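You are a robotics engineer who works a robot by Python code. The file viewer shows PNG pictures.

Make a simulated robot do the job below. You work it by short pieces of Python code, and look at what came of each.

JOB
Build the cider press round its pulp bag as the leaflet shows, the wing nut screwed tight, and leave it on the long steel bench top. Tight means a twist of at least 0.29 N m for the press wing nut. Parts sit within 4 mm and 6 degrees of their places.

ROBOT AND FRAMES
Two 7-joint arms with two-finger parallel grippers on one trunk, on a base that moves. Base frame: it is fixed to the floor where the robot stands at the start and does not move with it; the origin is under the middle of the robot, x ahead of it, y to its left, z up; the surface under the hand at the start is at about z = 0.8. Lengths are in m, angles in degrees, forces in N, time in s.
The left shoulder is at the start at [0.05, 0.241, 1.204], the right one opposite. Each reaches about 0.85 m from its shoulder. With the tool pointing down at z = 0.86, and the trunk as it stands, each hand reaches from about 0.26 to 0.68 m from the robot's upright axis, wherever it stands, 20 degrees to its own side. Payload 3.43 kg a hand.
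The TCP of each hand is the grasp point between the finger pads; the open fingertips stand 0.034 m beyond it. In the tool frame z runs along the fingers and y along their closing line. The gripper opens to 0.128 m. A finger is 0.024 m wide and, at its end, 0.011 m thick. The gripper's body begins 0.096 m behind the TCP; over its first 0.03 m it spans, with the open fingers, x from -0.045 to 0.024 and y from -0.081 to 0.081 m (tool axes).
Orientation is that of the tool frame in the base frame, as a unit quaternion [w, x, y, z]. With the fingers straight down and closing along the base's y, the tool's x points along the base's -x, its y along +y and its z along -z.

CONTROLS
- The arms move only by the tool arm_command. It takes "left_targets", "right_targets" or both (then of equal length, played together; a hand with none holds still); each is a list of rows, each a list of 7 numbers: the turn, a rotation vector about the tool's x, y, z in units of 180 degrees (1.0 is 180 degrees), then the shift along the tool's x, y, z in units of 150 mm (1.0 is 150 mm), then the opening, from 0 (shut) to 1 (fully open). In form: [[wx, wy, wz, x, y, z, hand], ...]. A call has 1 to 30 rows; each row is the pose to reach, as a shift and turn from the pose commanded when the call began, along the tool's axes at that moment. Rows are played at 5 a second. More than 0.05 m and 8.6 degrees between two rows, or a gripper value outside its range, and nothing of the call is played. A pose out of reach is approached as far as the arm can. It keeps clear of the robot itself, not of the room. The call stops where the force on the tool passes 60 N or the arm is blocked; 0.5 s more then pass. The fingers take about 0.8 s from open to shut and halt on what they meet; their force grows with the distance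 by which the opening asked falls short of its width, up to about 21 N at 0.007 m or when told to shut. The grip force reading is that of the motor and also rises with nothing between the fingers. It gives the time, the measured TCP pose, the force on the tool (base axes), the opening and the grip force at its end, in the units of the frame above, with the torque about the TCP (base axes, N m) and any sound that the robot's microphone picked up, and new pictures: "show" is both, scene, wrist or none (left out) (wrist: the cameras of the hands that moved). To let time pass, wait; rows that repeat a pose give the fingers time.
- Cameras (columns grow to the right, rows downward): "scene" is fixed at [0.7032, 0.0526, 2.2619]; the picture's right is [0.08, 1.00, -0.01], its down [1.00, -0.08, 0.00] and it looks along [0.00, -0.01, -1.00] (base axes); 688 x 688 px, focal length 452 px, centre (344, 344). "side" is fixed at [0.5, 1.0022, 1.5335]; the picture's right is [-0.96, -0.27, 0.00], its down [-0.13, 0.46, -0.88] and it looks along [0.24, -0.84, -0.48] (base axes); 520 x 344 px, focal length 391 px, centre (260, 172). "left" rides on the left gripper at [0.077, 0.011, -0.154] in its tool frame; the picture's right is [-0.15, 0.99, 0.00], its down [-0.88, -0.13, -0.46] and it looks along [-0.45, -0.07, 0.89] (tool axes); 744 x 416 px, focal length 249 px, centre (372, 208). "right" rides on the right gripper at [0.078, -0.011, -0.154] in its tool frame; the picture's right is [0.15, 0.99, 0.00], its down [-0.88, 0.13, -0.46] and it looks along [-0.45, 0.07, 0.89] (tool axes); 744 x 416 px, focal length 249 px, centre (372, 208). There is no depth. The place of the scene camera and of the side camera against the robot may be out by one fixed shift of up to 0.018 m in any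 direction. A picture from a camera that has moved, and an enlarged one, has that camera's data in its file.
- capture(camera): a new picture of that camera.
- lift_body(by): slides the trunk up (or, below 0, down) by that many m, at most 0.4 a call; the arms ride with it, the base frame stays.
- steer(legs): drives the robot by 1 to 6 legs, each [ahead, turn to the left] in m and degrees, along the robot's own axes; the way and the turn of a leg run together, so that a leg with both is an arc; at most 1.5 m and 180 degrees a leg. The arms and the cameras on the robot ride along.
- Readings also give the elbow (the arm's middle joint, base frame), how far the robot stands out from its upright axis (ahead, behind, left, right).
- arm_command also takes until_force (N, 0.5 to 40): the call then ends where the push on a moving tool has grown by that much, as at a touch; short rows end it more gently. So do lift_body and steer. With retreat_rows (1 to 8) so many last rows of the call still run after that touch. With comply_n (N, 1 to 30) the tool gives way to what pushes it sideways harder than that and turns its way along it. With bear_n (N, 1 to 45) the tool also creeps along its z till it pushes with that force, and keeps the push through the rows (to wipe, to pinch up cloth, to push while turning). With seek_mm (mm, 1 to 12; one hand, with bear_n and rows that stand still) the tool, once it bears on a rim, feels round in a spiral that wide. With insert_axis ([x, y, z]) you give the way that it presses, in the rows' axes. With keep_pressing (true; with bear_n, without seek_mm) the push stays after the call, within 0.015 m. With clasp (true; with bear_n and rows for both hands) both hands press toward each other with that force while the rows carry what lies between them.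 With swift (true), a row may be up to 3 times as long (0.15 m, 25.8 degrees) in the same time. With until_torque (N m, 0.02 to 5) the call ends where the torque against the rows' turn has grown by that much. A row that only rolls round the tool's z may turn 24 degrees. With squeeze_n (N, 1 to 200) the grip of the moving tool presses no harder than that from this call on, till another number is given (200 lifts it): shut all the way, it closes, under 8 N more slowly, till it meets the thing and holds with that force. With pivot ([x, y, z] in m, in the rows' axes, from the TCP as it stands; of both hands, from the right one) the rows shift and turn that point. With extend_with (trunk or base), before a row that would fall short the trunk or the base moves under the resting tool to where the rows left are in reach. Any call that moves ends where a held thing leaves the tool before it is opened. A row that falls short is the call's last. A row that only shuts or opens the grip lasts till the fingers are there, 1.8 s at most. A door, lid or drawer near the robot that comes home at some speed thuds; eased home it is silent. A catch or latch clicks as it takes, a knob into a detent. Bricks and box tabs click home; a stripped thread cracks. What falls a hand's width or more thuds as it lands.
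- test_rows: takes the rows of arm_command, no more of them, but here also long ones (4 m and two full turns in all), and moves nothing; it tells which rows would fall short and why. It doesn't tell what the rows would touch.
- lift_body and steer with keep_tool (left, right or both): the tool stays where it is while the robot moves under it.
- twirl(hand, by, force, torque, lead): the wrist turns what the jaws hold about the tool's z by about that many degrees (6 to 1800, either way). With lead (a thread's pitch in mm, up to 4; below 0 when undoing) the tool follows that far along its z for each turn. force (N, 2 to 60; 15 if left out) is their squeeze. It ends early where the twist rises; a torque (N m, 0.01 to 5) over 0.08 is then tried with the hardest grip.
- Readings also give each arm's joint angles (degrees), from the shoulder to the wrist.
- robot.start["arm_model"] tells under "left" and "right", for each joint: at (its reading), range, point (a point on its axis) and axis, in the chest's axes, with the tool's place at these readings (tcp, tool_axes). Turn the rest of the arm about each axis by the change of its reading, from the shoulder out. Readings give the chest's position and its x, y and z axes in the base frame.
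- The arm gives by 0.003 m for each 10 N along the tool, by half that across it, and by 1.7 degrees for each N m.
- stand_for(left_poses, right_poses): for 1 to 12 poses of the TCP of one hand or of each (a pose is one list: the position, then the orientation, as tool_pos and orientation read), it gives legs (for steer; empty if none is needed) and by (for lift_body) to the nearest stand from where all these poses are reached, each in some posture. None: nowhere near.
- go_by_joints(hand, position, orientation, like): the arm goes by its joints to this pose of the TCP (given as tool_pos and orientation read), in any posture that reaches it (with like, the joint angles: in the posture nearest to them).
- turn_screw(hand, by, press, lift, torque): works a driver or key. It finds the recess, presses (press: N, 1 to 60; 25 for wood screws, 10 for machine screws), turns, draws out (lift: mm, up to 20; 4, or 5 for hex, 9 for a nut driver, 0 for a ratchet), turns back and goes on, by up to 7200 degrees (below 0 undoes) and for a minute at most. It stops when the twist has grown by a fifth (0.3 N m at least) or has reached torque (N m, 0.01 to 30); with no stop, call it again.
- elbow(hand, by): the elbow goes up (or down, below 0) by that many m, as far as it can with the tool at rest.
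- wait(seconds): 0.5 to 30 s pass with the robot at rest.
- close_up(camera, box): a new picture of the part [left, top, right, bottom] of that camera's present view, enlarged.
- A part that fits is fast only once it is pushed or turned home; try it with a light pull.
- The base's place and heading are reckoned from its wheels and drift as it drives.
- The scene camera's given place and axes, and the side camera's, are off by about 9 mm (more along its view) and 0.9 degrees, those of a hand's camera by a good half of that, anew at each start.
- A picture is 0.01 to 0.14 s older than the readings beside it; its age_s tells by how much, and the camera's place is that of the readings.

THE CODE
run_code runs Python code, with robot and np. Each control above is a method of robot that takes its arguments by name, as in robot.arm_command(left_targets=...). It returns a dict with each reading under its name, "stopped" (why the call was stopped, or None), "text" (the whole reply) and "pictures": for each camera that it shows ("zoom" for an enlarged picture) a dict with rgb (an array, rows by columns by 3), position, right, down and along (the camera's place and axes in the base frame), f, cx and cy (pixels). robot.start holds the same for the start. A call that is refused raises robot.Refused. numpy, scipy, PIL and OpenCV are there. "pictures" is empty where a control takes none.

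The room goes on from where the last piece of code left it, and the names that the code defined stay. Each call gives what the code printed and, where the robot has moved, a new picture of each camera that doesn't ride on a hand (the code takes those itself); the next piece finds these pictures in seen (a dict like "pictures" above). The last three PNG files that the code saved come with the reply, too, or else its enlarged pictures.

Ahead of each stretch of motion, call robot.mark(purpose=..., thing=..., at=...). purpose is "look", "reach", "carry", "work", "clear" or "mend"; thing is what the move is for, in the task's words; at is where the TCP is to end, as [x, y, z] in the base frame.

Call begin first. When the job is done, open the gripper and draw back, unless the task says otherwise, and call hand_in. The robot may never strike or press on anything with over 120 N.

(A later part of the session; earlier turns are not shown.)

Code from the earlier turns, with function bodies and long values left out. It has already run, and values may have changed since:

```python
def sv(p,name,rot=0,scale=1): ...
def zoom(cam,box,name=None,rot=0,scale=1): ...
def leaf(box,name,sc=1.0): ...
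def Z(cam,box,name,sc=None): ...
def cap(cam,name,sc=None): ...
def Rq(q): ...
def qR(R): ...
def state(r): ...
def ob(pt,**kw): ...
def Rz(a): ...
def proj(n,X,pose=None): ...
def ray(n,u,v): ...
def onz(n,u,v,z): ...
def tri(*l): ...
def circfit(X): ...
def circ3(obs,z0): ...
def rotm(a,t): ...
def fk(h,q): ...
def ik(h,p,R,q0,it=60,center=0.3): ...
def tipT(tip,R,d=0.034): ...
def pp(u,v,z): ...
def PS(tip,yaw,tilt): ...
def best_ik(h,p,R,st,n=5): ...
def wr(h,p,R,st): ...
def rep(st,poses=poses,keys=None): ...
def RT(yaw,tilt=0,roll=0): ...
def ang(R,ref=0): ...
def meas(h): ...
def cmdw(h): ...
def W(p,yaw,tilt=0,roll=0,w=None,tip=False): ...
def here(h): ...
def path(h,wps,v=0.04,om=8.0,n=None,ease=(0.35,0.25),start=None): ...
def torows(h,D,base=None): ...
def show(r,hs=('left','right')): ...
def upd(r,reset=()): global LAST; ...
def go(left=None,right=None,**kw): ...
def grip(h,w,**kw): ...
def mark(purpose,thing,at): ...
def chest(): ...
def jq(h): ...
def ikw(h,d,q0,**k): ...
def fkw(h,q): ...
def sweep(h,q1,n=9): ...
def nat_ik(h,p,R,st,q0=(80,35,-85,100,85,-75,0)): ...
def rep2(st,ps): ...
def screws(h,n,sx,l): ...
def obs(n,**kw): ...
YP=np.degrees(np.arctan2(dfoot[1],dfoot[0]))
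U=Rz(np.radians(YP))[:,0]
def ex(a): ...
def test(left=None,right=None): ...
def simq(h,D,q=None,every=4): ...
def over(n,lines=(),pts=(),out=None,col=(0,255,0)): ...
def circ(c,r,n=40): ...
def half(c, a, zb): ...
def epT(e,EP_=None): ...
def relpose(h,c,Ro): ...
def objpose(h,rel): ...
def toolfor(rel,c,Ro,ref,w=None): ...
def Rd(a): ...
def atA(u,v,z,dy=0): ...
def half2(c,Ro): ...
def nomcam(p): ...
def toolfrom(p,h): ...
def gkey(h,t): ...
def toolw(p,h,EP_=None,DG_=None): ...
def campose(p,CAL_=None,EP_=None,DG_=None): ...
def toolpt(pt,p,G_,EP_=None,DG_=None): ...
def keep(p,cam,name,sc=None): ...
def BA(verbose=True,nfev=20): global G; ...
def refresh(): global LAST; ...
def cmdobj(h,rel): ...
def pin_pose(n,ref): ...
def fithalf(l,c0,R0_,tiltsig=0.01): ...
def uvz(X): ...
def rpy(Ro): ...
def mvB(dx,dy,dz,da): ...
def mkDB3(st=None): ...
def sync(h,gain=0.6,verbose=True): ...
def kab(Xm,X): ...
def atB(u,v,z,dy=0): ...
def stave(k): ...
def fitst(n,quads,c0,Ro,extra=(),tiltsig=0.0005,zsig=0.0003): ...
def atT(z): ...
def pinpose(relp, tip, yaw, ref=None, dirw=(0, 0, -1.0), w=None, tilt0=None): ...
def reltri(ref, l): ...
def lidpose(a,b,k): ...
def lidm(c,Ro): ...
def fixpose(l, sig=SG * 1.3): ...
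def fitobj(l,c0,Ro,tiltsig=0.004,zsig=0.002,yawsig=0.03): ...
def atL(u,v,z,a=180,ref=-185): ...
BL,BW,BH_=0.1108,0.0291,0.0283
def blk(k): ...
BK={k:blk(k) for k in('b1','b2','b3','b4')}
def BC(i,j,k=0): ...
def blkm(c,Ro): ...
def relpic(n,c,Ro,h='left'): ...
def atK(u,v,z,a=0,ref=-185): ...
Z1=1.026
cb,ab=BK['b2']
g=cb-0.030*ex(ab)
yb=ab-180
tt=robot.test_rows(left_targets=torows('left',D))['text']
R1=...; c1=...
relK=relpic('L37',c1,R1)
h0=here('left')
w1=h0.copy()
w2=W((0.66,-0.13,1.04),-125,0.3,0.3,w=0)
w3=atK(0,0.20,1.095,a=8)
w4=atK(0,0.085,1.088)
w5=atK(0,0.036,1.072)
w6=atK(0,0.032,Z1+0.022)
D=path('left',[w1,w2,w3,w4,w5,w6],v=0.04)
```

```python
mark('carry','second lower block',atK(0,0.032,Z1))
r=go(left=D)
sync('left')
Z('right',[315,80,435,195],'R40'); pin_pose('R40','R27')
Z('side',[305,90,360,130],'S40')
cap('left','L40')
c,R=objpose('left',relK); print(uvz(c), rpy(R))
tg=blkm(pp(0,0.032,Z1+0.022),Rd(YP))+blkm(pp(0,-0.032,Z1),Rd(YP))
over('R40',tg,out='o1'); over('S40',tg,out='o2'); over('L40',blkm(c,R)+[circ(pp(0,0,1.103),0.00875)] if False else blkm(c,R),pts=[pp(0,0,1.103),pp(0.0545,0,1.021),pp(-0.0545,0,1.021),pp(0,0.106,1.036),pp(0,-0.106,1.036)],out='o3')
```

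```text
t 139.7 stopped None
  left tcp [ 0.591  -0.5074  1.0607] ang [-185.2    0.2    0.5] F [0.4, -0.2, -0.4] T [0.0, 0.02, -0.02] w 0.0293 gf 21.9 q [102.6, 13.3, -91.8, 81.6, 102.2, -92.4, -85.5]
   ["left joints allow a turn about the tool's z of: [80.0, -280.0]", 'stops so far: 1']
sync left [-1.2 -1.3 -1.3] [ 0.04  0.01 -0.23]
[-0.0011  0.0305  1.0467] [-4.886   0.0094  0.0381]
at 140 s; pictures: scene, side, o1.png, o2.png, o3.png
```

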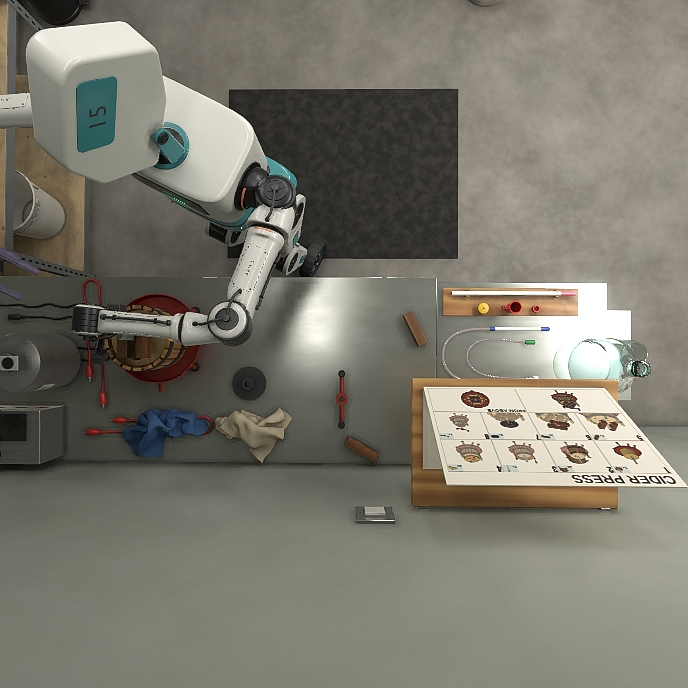

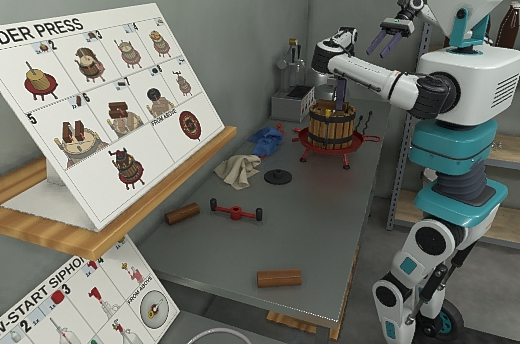

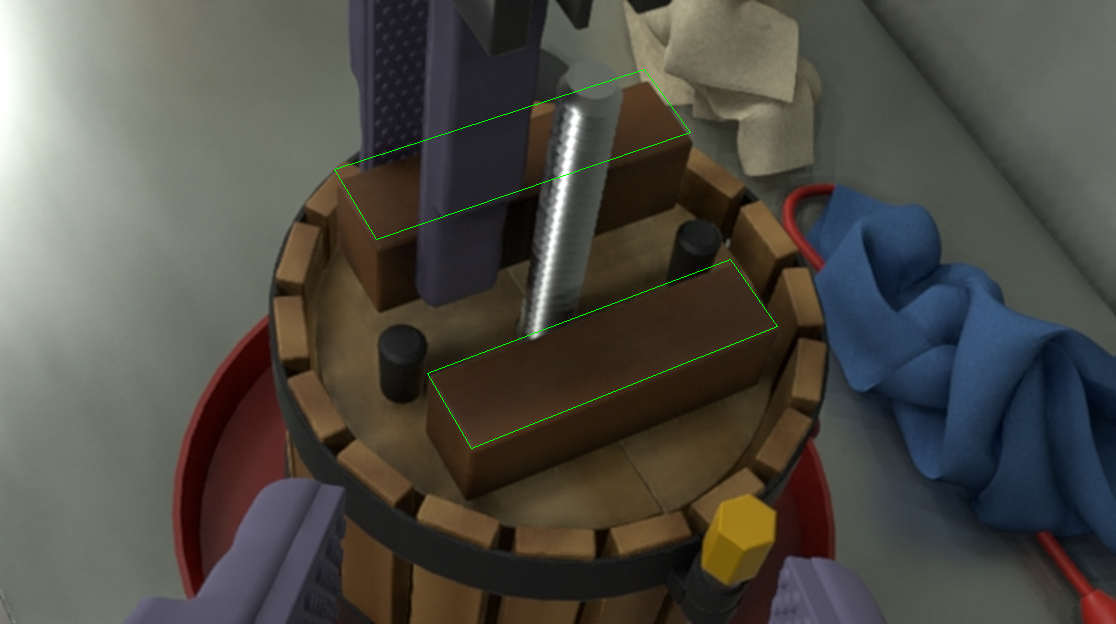

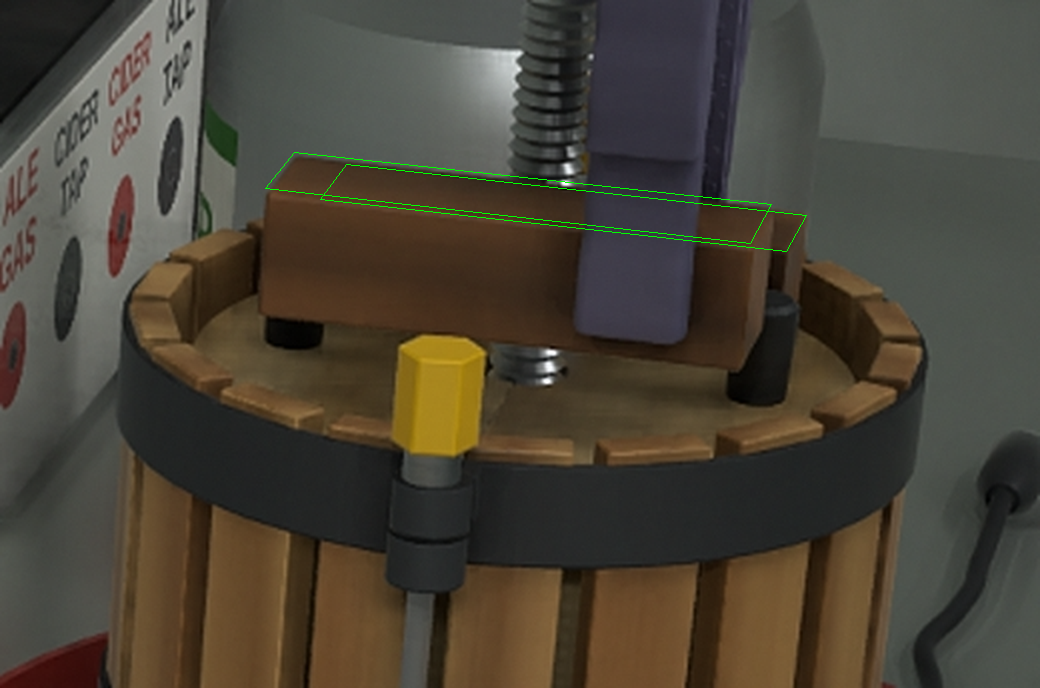

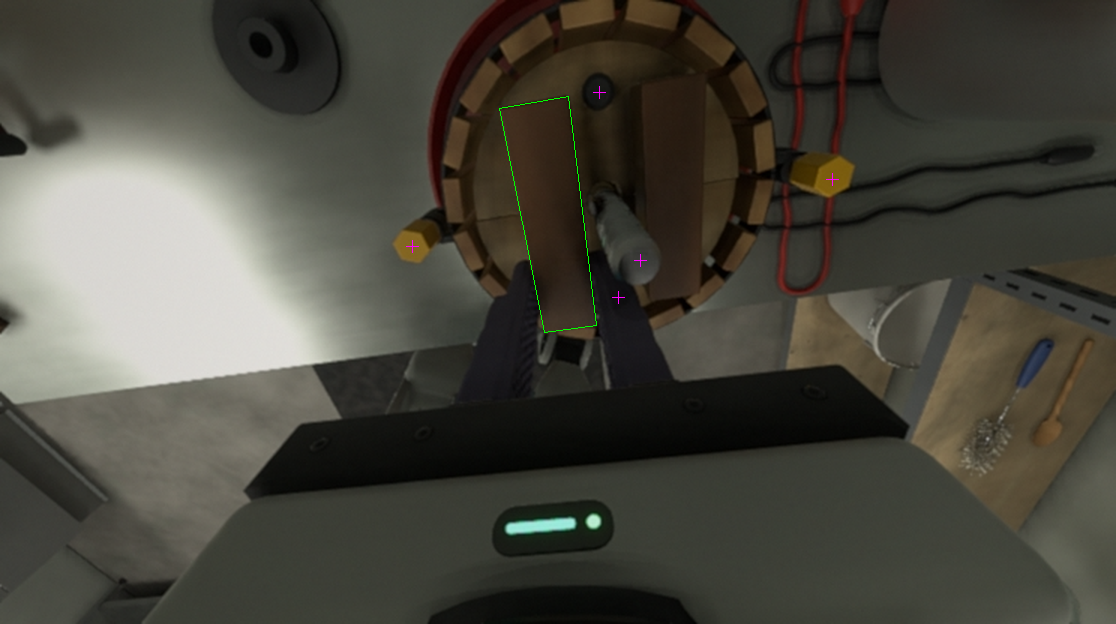

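```python
D=path('left',[atK(0.0,0.0322,Z1+0.012),atK(0.0,0.0322,Z1-0.004)],v=0.007)
r=go(left=D,until_force=2.5)
refresh(); c,R=objpose('left',relK); print(uvz(c), rpy(R))
Z('right',[315,80,435,195],'R41'); pin_pose('R41','R27')
Z('side',[305,90,360,130],'S41')
tg=blkm(pp(0,0.032,Z1),Rd(YP))+blkm(pp(0,-0.032,Z1),Rd(YP))
over('R41',tg,out='o1'); over('S41',tg,out='o2')
```

```text
t 141.5 stopped stopped in row 6 (left hand): the force on the tool changed by as much as was asked; the commanded pose now lies on the row's line, as far along as the tool got
  left tcp [ 0.5925 -0.5065  1.0401] ang [-185.2    0.2    0.5] F [0.5, 0.6, 0.0] T [0.01, -0.02, -0.03] w 0.0293 gf 20.5 q [100.6, 13.9, -92.6, 82.7, 100.4, -90.8, -85.2]
   ["left joints allow a turn about the tool's z of: [80.0, -280.0]", 'stops so far: 1', "stopped in row 6 (left hand): the force on the tool changed by as much as was asked; the commanded pose now lies on the row's line, as far along as the tool got"]
[-0.0002  0.032   1.027 ] [-4.8677 -0.0252  0.0138]
at 142 s; pictures: scene, side, S41.png, o1.png, o2.png
```

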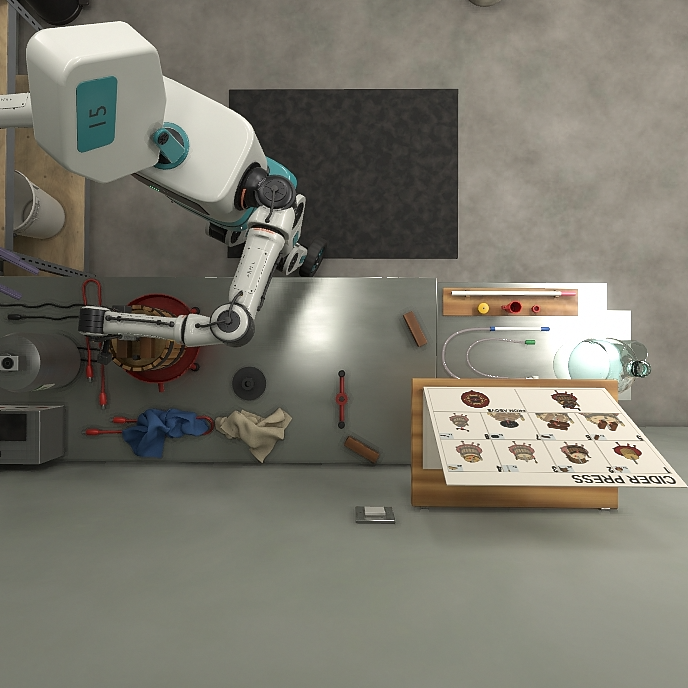

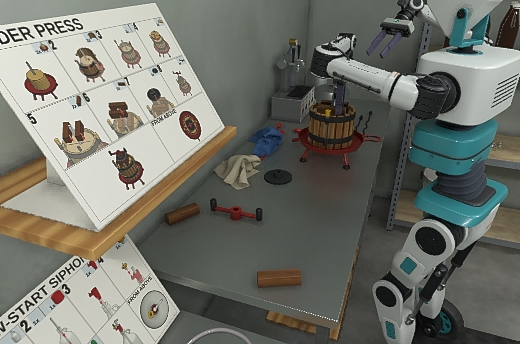

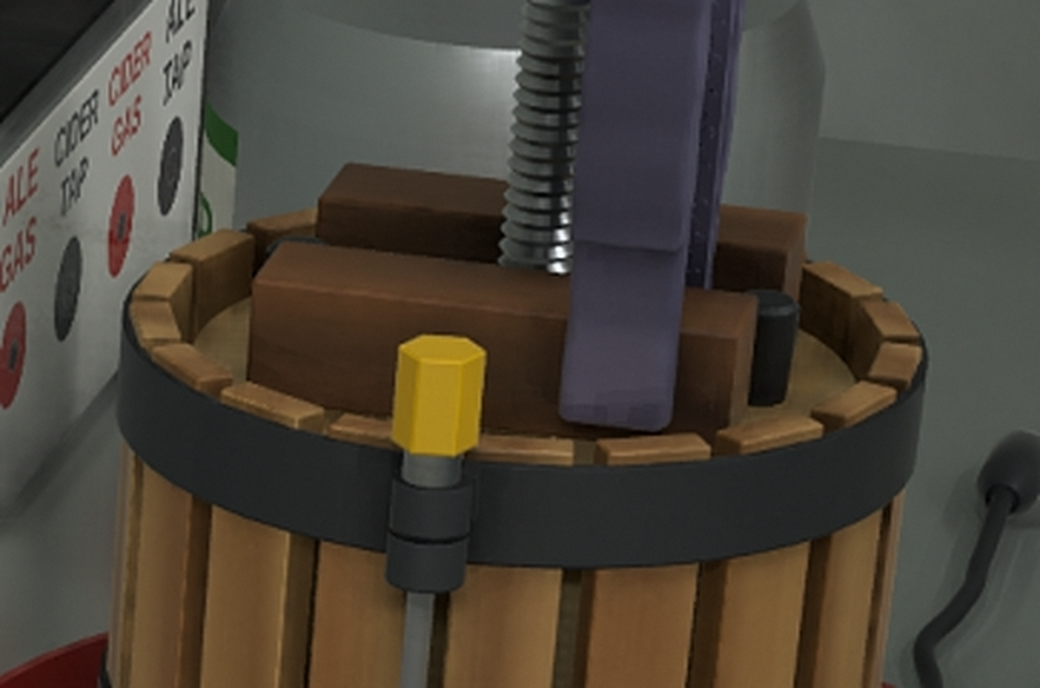

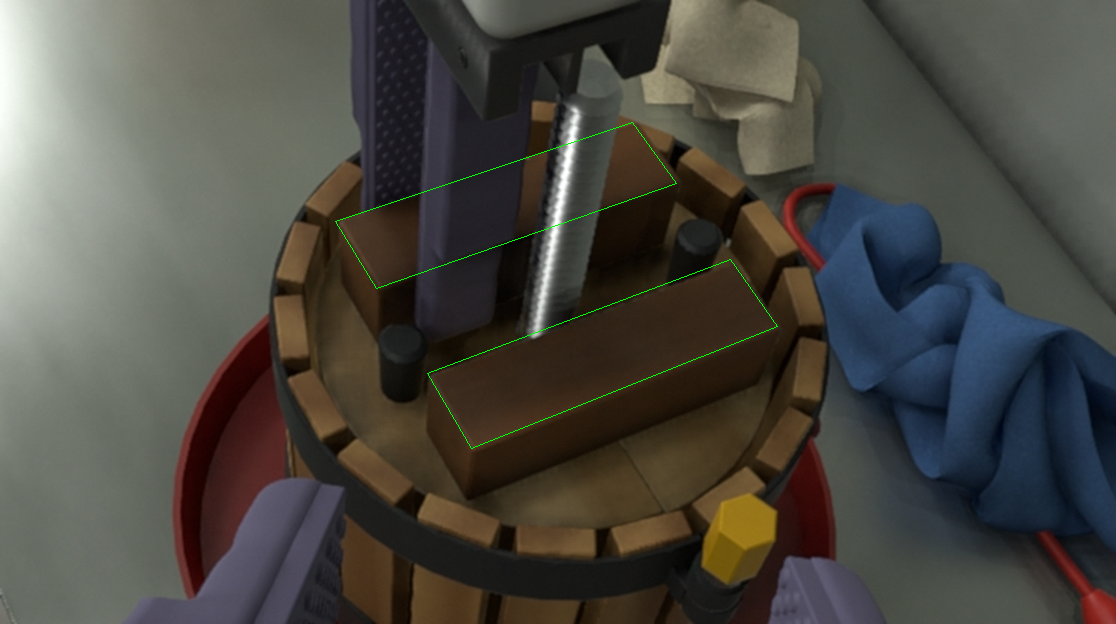

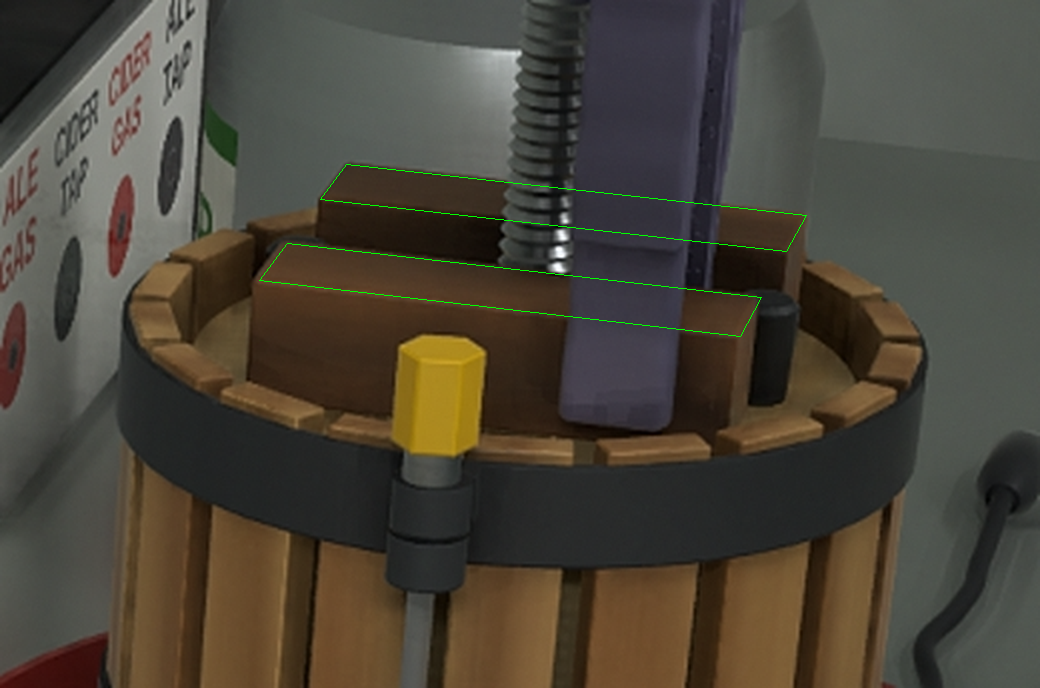

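```python
cb,ab=BK['b3']; gp=cb-0.03*ex(ab)
h0=here('left'); s0=h0.copy(); s0[6]=0.039/0.128
w1=s0.copy(); w1[2]+=0.055
yw=ab-180
w2=W(pp(0,0.2,1.10),-180,w=0.05)
w3=W((0.63,0.0,1.03),-165,w=0.06)
w4=W((gp[0],gp[1]-0.01,0.925),yw,w=0.06)
w5=W((gp[0],gp[1],0.89),yw,w=0.06)
D=path('left',[w1,w2,w3,w4,w5,W((gp[0],gp[1],0.809),yw,w=0.06,tip=True)],v=0.045,start=s0)
print(len(D)); simq('left',D,every=2); test(left=D)
Z('scene',[390,295,450,355],'s1'); over('s1',blkm(cb,Rd(ab)))
```

```text
23
0 [ 0.592 -0.506  1.056] [103  13 -93  82 103 -91 -86] 0.0 [ 0.62 -0.21  1.28]
2 [ 0.605 -0.472  1.098] [109  19 -94  85 108 -94 -87] 0.0 [ 0.63 -0.17  1.31]
4 [ 0.63  -0.387  1.1  ] [112  35 -96  99 109 -94 -87] 0.0 [ 0.64 -0.09  1.31]
6 [ 0.635 -0.298  1.098] [115  51 -97 111 109 -96 -87] 0.0 [0.62 0.   1.3 ]
8 [ 0.634 -0.209  1.086] [ 115   69  -96  121  107 -100  -89] 0.0 [0.59 0.08 1.26]
10 [ 0.633 -0.122  1.065] [ 108   87  -89  127  103 -104  -97] 0.0 [0.53 0.15 1.22]
12 [ 0.631 -0.036  1.041] [  89  105  -75  128   99 -101 -110] 0.0 [0.45 0.2  1.22]
14 [0.629 0.05  1.016] [  71  120  -70  123  100  -87 -128] 0.0 [0.37 0.21 1.26]
16 [0.626 0.135 0.99 ] [  68  128  -79  114  100  -79 -143] 0.0 [0.34 0.21 1.28]
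18 [0.623 0.215 0.95 ] [  72  128  -90  101   99  -74 -156] 0.0 [0.33 0.21 1.27]
20 [0.623 0.248 0.879] [  76  123 -104   92   98  -64 -162] 0.0 [0.35 0.21 1.24]
22 [0.623 0.248 0.843] [  77  120 -111   89   98  -58 -162] 0.0 [0.37 0.21 1.24]
every row is in reach
at 142 s; pictures: scene, side, s1.png
```

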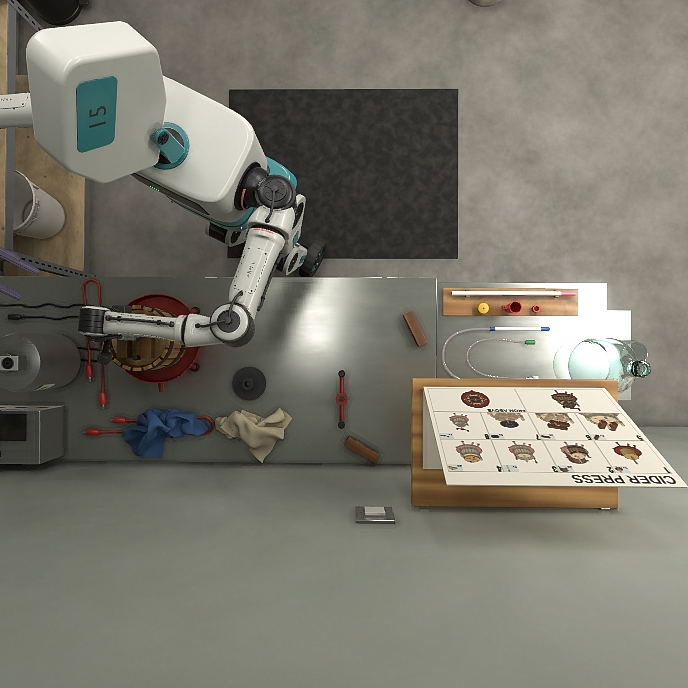

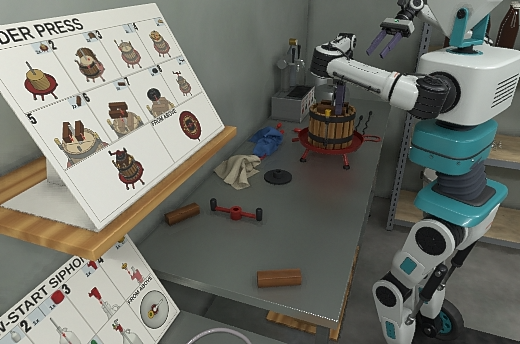

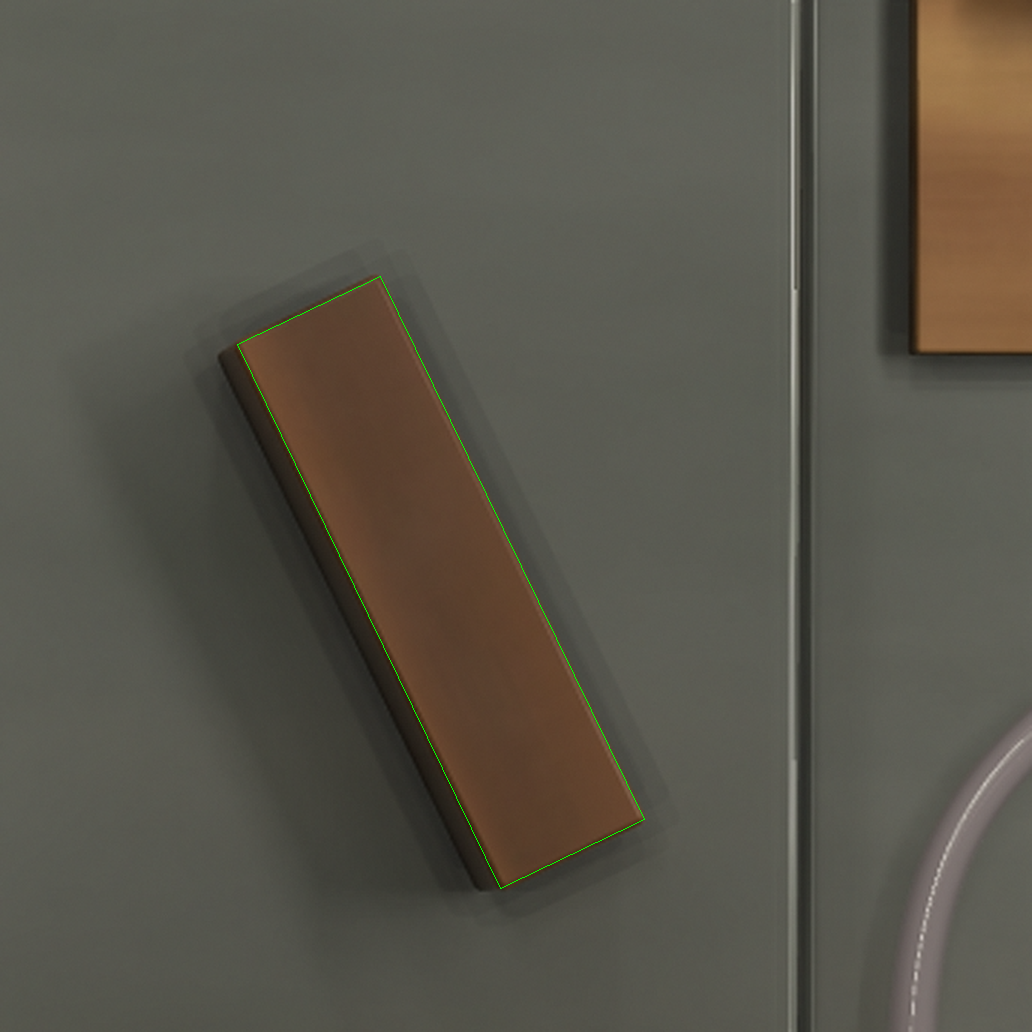

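```python
mark('clear','second lower block',w1)
r=grip('left',0.039)
mark('reach','first upper block',(gp[0],gp[1],0.843))
w1=here('left'); w1[2]+=0.055
w3=W((0.62,0.0,1.02),-165,w=0.06)
w5=W((gp[0],gp[1],0.878),yw,w=0.06)
D=path('left',[w1,w2,w3,w4,w5],v=0.045)
r=go(left=D)
sync('left')
cap('left','L42'); over('L42',blkm(cb,Rd(ab)),out='o1')
Z('right',[315,80,435,195],'R42'); pin_pose('R42','R27'); over('R42',tg,out='o2')
Z('scene',[95,295,185,385],'s42'); over('s42',tg,out='o3')
```

```text
t 142.3 stopped None
  left tcp [ 0.5924 -0.5065  1.04  ] ang [-184.8    0.1    0.5] F [0.2, 0.0, 0.0] T [0.01, -0.03, 0.0] w 0.0392 gf 0.1 q [100.6, 13.9, -92.6, 82.7, 100.4, -90.8, -84.7]
   ["left joints allow a turn about the tool's z of: [80.0, -280.0]", 'stops so far: 1']
t 147.4 stopped None
  left tcp [0.62   0.2476 0.8804] ang [-158.6   -0.1   -0.1] F [-0.7, -0.2, -0.5] T [-0.03, 0.03, -0.02] w 0.0592 gf 0.1 q [99.0, 128.0, -108.4, 92.1, 83.9, -78.9, -161.9]
   ["left joints allow a turn about the tool's z of: [10.0, -340.0]", 'stops so far: 1']
sync left [-2.7  1.4  2.1] [ 0.04  0.04 -0.03]
at 147 s; pictures: scene, side, o2.png, s42.png, o3.png
```

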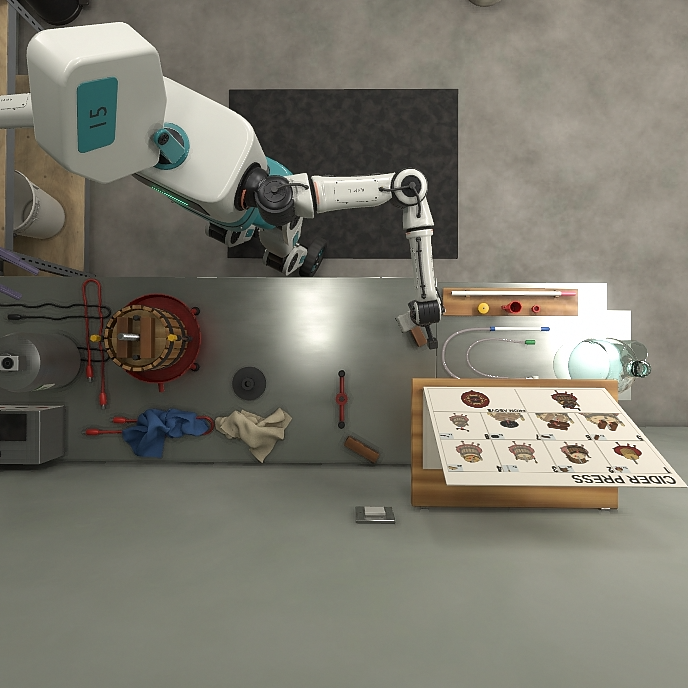

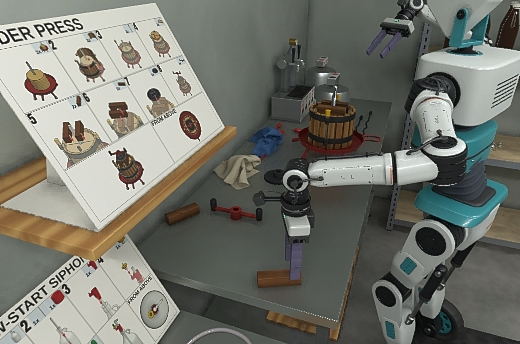

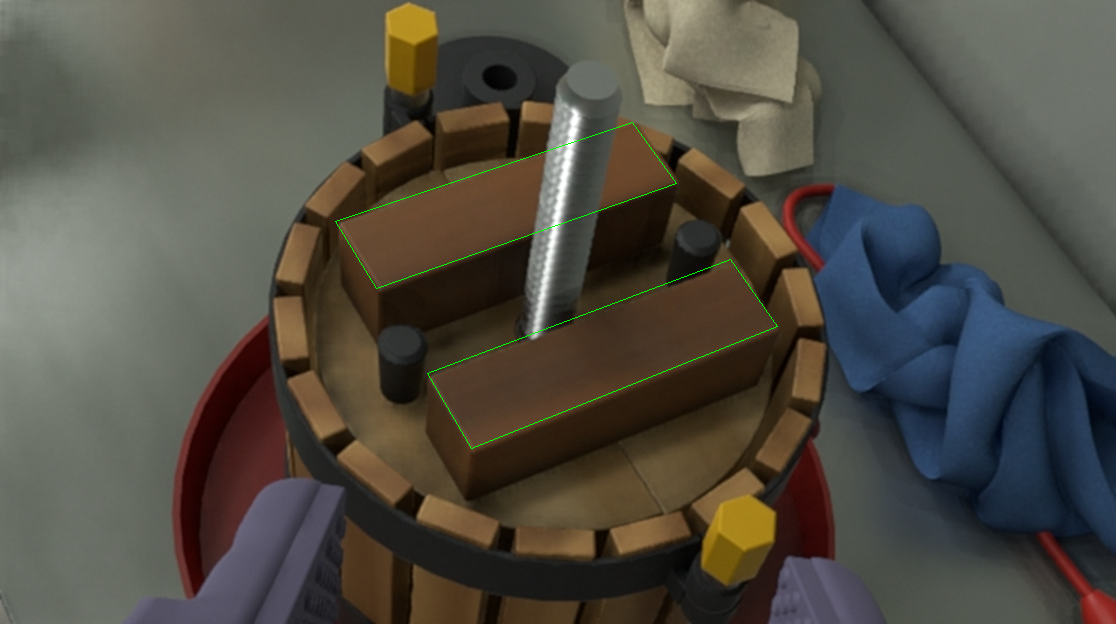

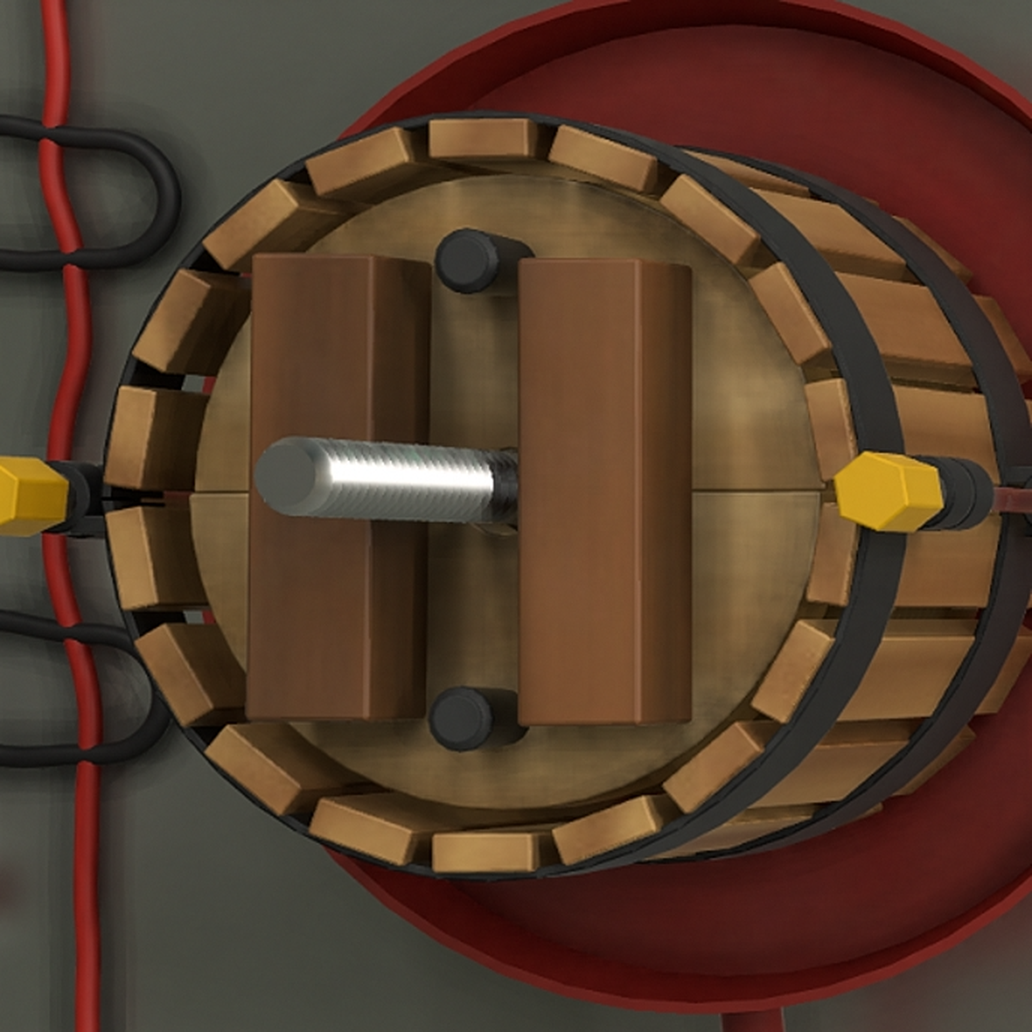

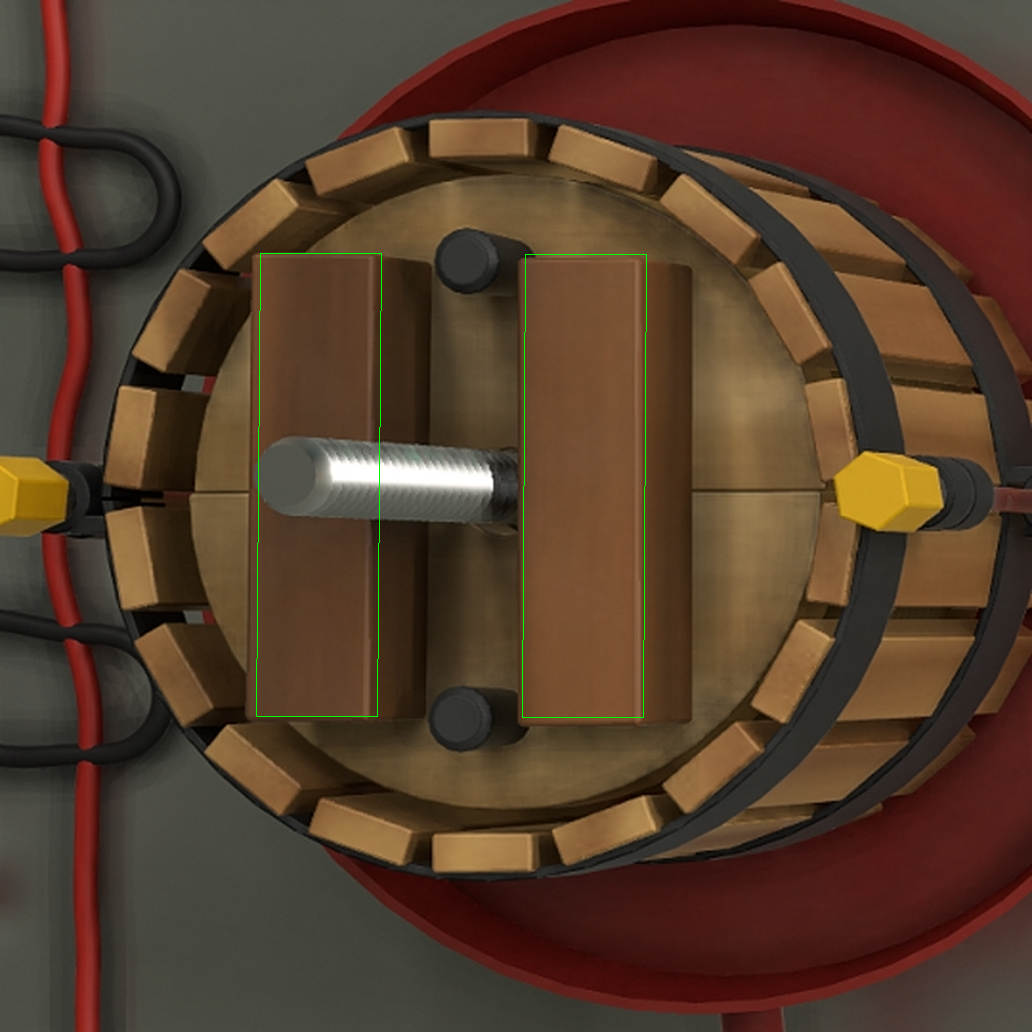

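```python
over('L42',blkm(cb,Rd(ab)),out='o1')
```

```text
at 147 s; pictures: o1.png
```

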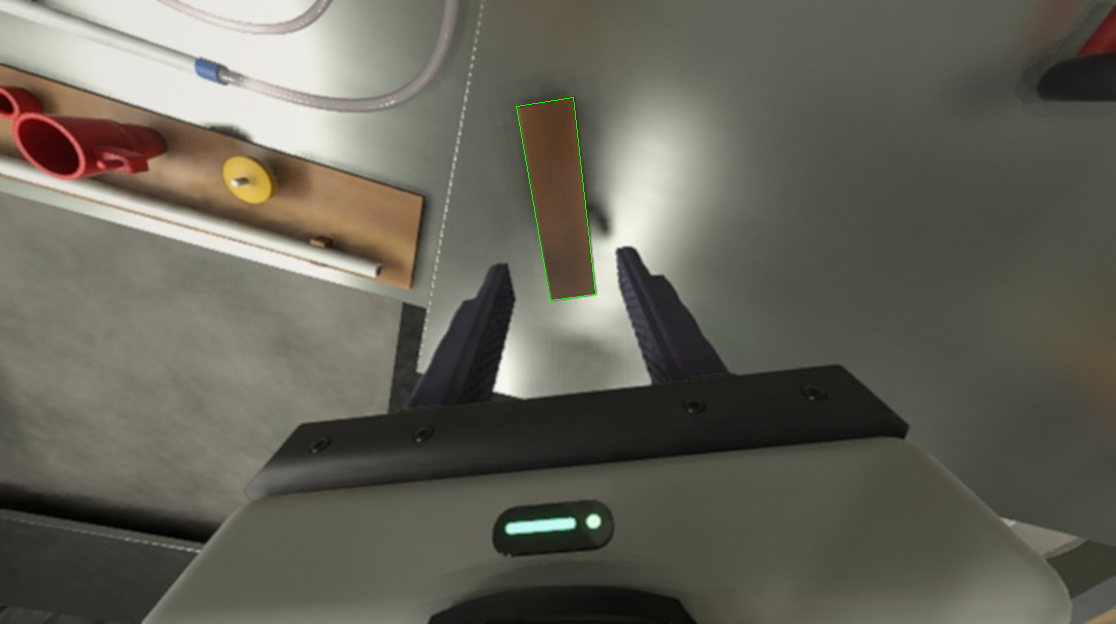

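```python
D=path('left',[W((gp[0],gp[1],0.809),yw,w=0.045,tip=True)],v=0.02)
r=go(left=D); r=grip('left',0)
refresh(); cap('left','L43'); over('L43',blkm(cb,Rd(ab)),out='o1'); cap('left','L43')
```

```text
t 148.9 stopped None
  left tcp [0.6225 0.2478 0.8429] ang [-158.6   -0.    -0.1] F [0.4, -0.6, -0.5] T [-0.03, -0.04, 0.02] w 0.0504 gf 0.1 q [100.8, 126.1, -115.9, 89.2, 83.6, -72.8, -161.9]
   ["left joints allow a turn about the tool's z of: [10.0, -360.0]", 'stops so far: 1']
t 149.5 stopped None
  left tcp [0.6226 0.2477 0.843 ] ang [-158.6   -0.    -0.1] F [0.5, -0.1, -0.3] T [0.01, 0.01, 0.04] w 0.0295 gf 21.3 q [100.8, 126.1, -115.9, 89.2, 83.5, -72.8, -161.9]
   ["left joints allow a turn about the tool's z of: [10.0, -360.0]", 'stops so far: 1']
at 150 s; pictures: scene, side, o1.png, L43.png
```

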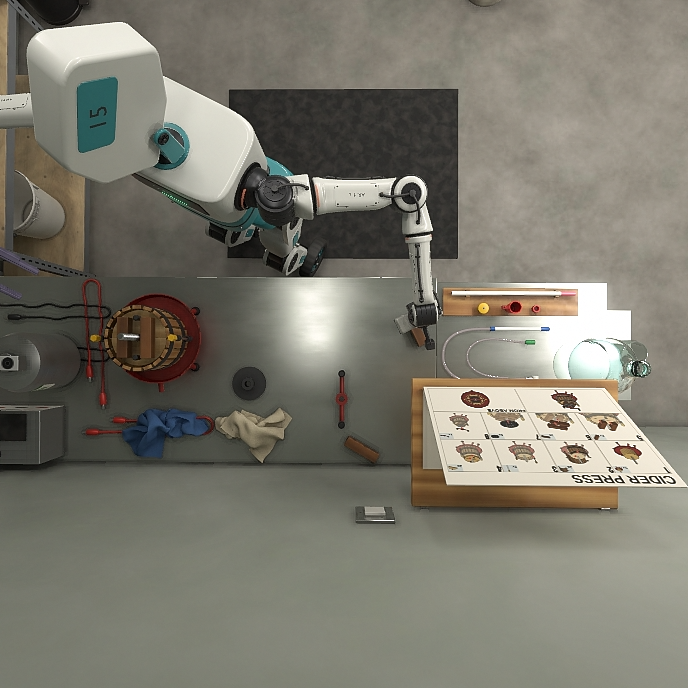

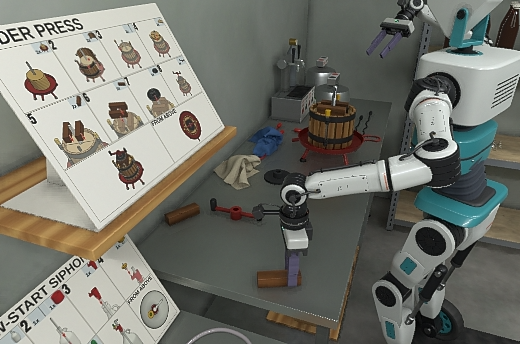

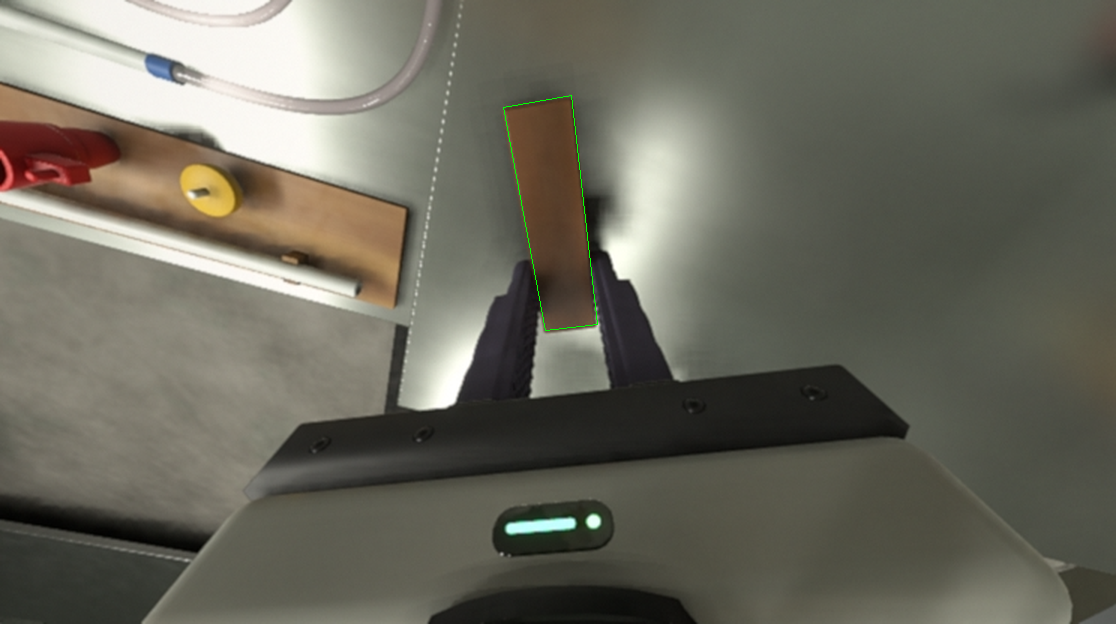

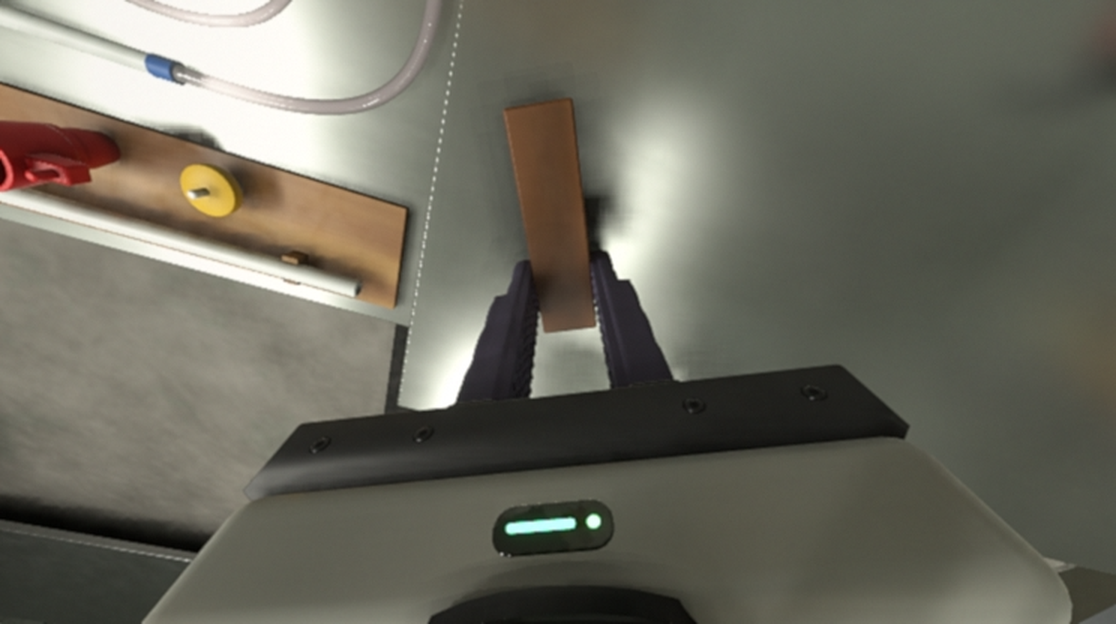

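```python
c1,R1=fitobj([('L43',BC(1,1),504,109),('L43',BC(1,-1),571,98),('L43',BC(-1,-1),595,327),('L43',BC(-1,1),544,332)],cb,Rd(ab),zsig=0.001,tiltsig=0.002)
relK=relpic('L43',c1,R1); print(c1,relK)
Z2=Z1+BH_
h0=here('left'); w1=h0.copy(); w1[2]+=0.04
w2=W((0.64,0.0,1.01),-138,w=0)
K=lambda u,v,z,a=90: atK(u,v,z,a=a,ref=-95)
D=path('left',[w1,w2,K(0.06,0.24,1.10,82),K(0.06,0.10,1.105),K(0.056,0.012,1.098),K(0.036,0.0,1.085),K(0.032,0,Z2+0.016)],v=0.04)
print(len(D)); simq('left',D,every=3); test(left=D)
for d in D[-13:]:
    R=RT(*d[3:6]); print(np.round(uvz(d[:3]+R@relK[0]),3),np.round(uvz(d[:3]),3),round(d[3],1))
```

```text
res [-0.7  0.1  0.7  0.3  0.4 -0.8 -0.4  0.2] shift [-0.9  0.5  0.1] [-0.    0.   -0.58]
[0.6498 0.2592 0.8284] (array([ 0.0306, -0.0002,  0.0144]), array([[ 1.    ,  0.0087, -0.0021],
       [ 0.0087, -1.    , -0.0024],
       [-0.0021,  0.0024, -1.    ]]))
27
0 [0.623 0.248 0.857] [  90  124 -111   90   90  -69 -161] 0.0 [0.34 0.21 1.2 ]
3 [0.626 0.199 0.939] [  74  127  -91  103   97  -74 -148] 0.0 [0.34 0.21 1.26]
6 [0.633 0.09  0.98 ] [  65  124  -76  119   99  -77 -119] 0.0 [0.36 0.21 1.28]
9 [ 0.642 -0.02   1.018] [ 53 112 -53 126 102 -84 -87] 0.0 [0.43 0.19 1.28]
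12 [ 0.662 -0.126  1.061] [  58   81  -37  121   97 -111  -53] 0.0 [0.55 0.13 1.19]
15 [ 0.683 -0.235  1.098] [ 105   62  -85  108  103 -105  -31] 0.0 [0.61 0.05 1.25]
18 [ 0.692 -0.349  1.115] [114  40 -98  91 108 -97 -19] 0.0 [ 0.63 -0.06  1.31]
21 [ 0.686 -0.465  1.119] [111  19 -97  69 108 -97 -13] 0.0 [ 0.62 -0.17  1.31]
24 [ 0.665 -0.569  1.108] [ 105   -5  -92   38  103 -100  -19] 0.0 [ 0.57 -0.29  1.29]
26 [ 0.649 -0.573  1.085] [103  -3 -92  45 101 -97 -14] 0.0 [ 0.58 -0.28  1.28]
every row is in reach
[0.04  0.374 1.072] [0.03  0.345 1.087] -115.5
[0.048 0.339 1.083] [0.039 0.309 1.098] -111.4
[0.054 0.302 1.092] [0.047 0.272 1.106] -107.5
[0.058 0.265 1.098] [0.054 0.234 1.112] -104.1
[0.06  0.226 1.101] [0.057 0.196 1.115] -101.1
[0.061 0.188 1.103] [0.059 0.157 1.117] -98.2
[0.06  0.149 1.104] [0.06  0.118 1.119] -95.6
[0.06  0.11  1.105] [0.06  0.08  1.119] -94.2
[0.06  0.071 1.104] [0.061 0.041 1.119] -94.2
[0.06  0.033 1.102] [0.06  0.002 1.116] -94.2
[0.048 0.005 1.094] [ 0.048 -0.026  1.108] -94.2
[ 0.034 -0.     1.08 ] [ 0.034 -0.031  1.094] -94.2
[0.032 0.    1.07 ] [ 0.033 -0.031  1.085] -94.2
at 150 s; pictures: scene, side
```

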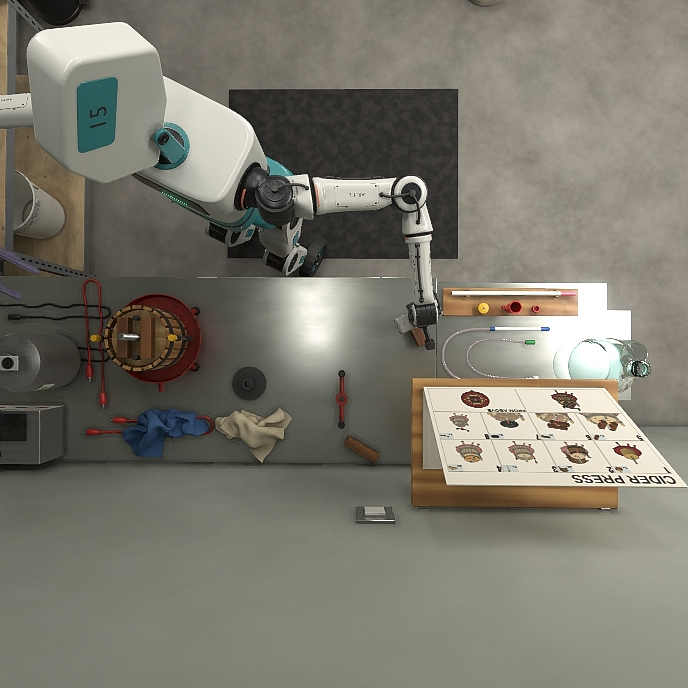

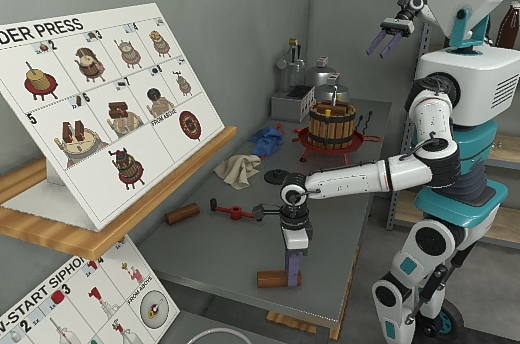

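```python
D=path('left',[w1,w2,K(0.056,0.24,1.10,82),K(0.056,0.10,1.102),K(0.054,0.010,1.095),K(0.037,0.0,1.084),K(0.033,0,Z2+0.016)],v=0.04)
mark('carry','first upper block',K(0.032,0,Z2))
r=go(left=D)
sync('left')
Z('right',[315,70,435,185],'R44'); pin_pose('R44','R27')
Z('side',[305,85,360,125],'S44')
cap('left','L44')
c,R=objpose('left',relK); print(uvz(c), rpy(R))
tg=blkm(pp(0.032,0,c[2]),Rd(YP+90))
lo=blkm(pp(0,0.032,Z1),Rd(YP))+blkm(pp(0,-0.032,Z1),Rd(YP))
LM=[pp(0,0,1.103),pp(0.0545,0,1.021),pp(-0.0545,0,1.021),pp(0,0.106,1.036),pp(0,-0.106,1.036)]
over('R44',tg+lo,out='o1'); over('S44',tg+lo,out='o2'); over('L44',blkm(c,R)+lo,pts=LM,out='o3')
```

```text
t 155.3 stopped None
  left tcp [ 0.6514 -0.5725  1.0838] ang [-93.8  -0.1  -0.1] F [0.7, 1.3, -0.3] T [-0.05, -0.02, -0.01] w 0.0295 gf 21.0 q [101.6, -3.3, -89.2, 44.5, 98.1, -98.4, -14.0]
   ["left joints allow a turn about the tool's z of: [150.0, -190.0]", 'stops so far: 1']
sync left [-0.8 -0.4  0.3] [ 0.01 -0.02  0.26]
[ 0.0321 -0.0004  1.0706] [85.6007 -0.0135 -0.018 ]
at 155 s; pictures: scene, side, o1.png, o2.png, o3.png
```

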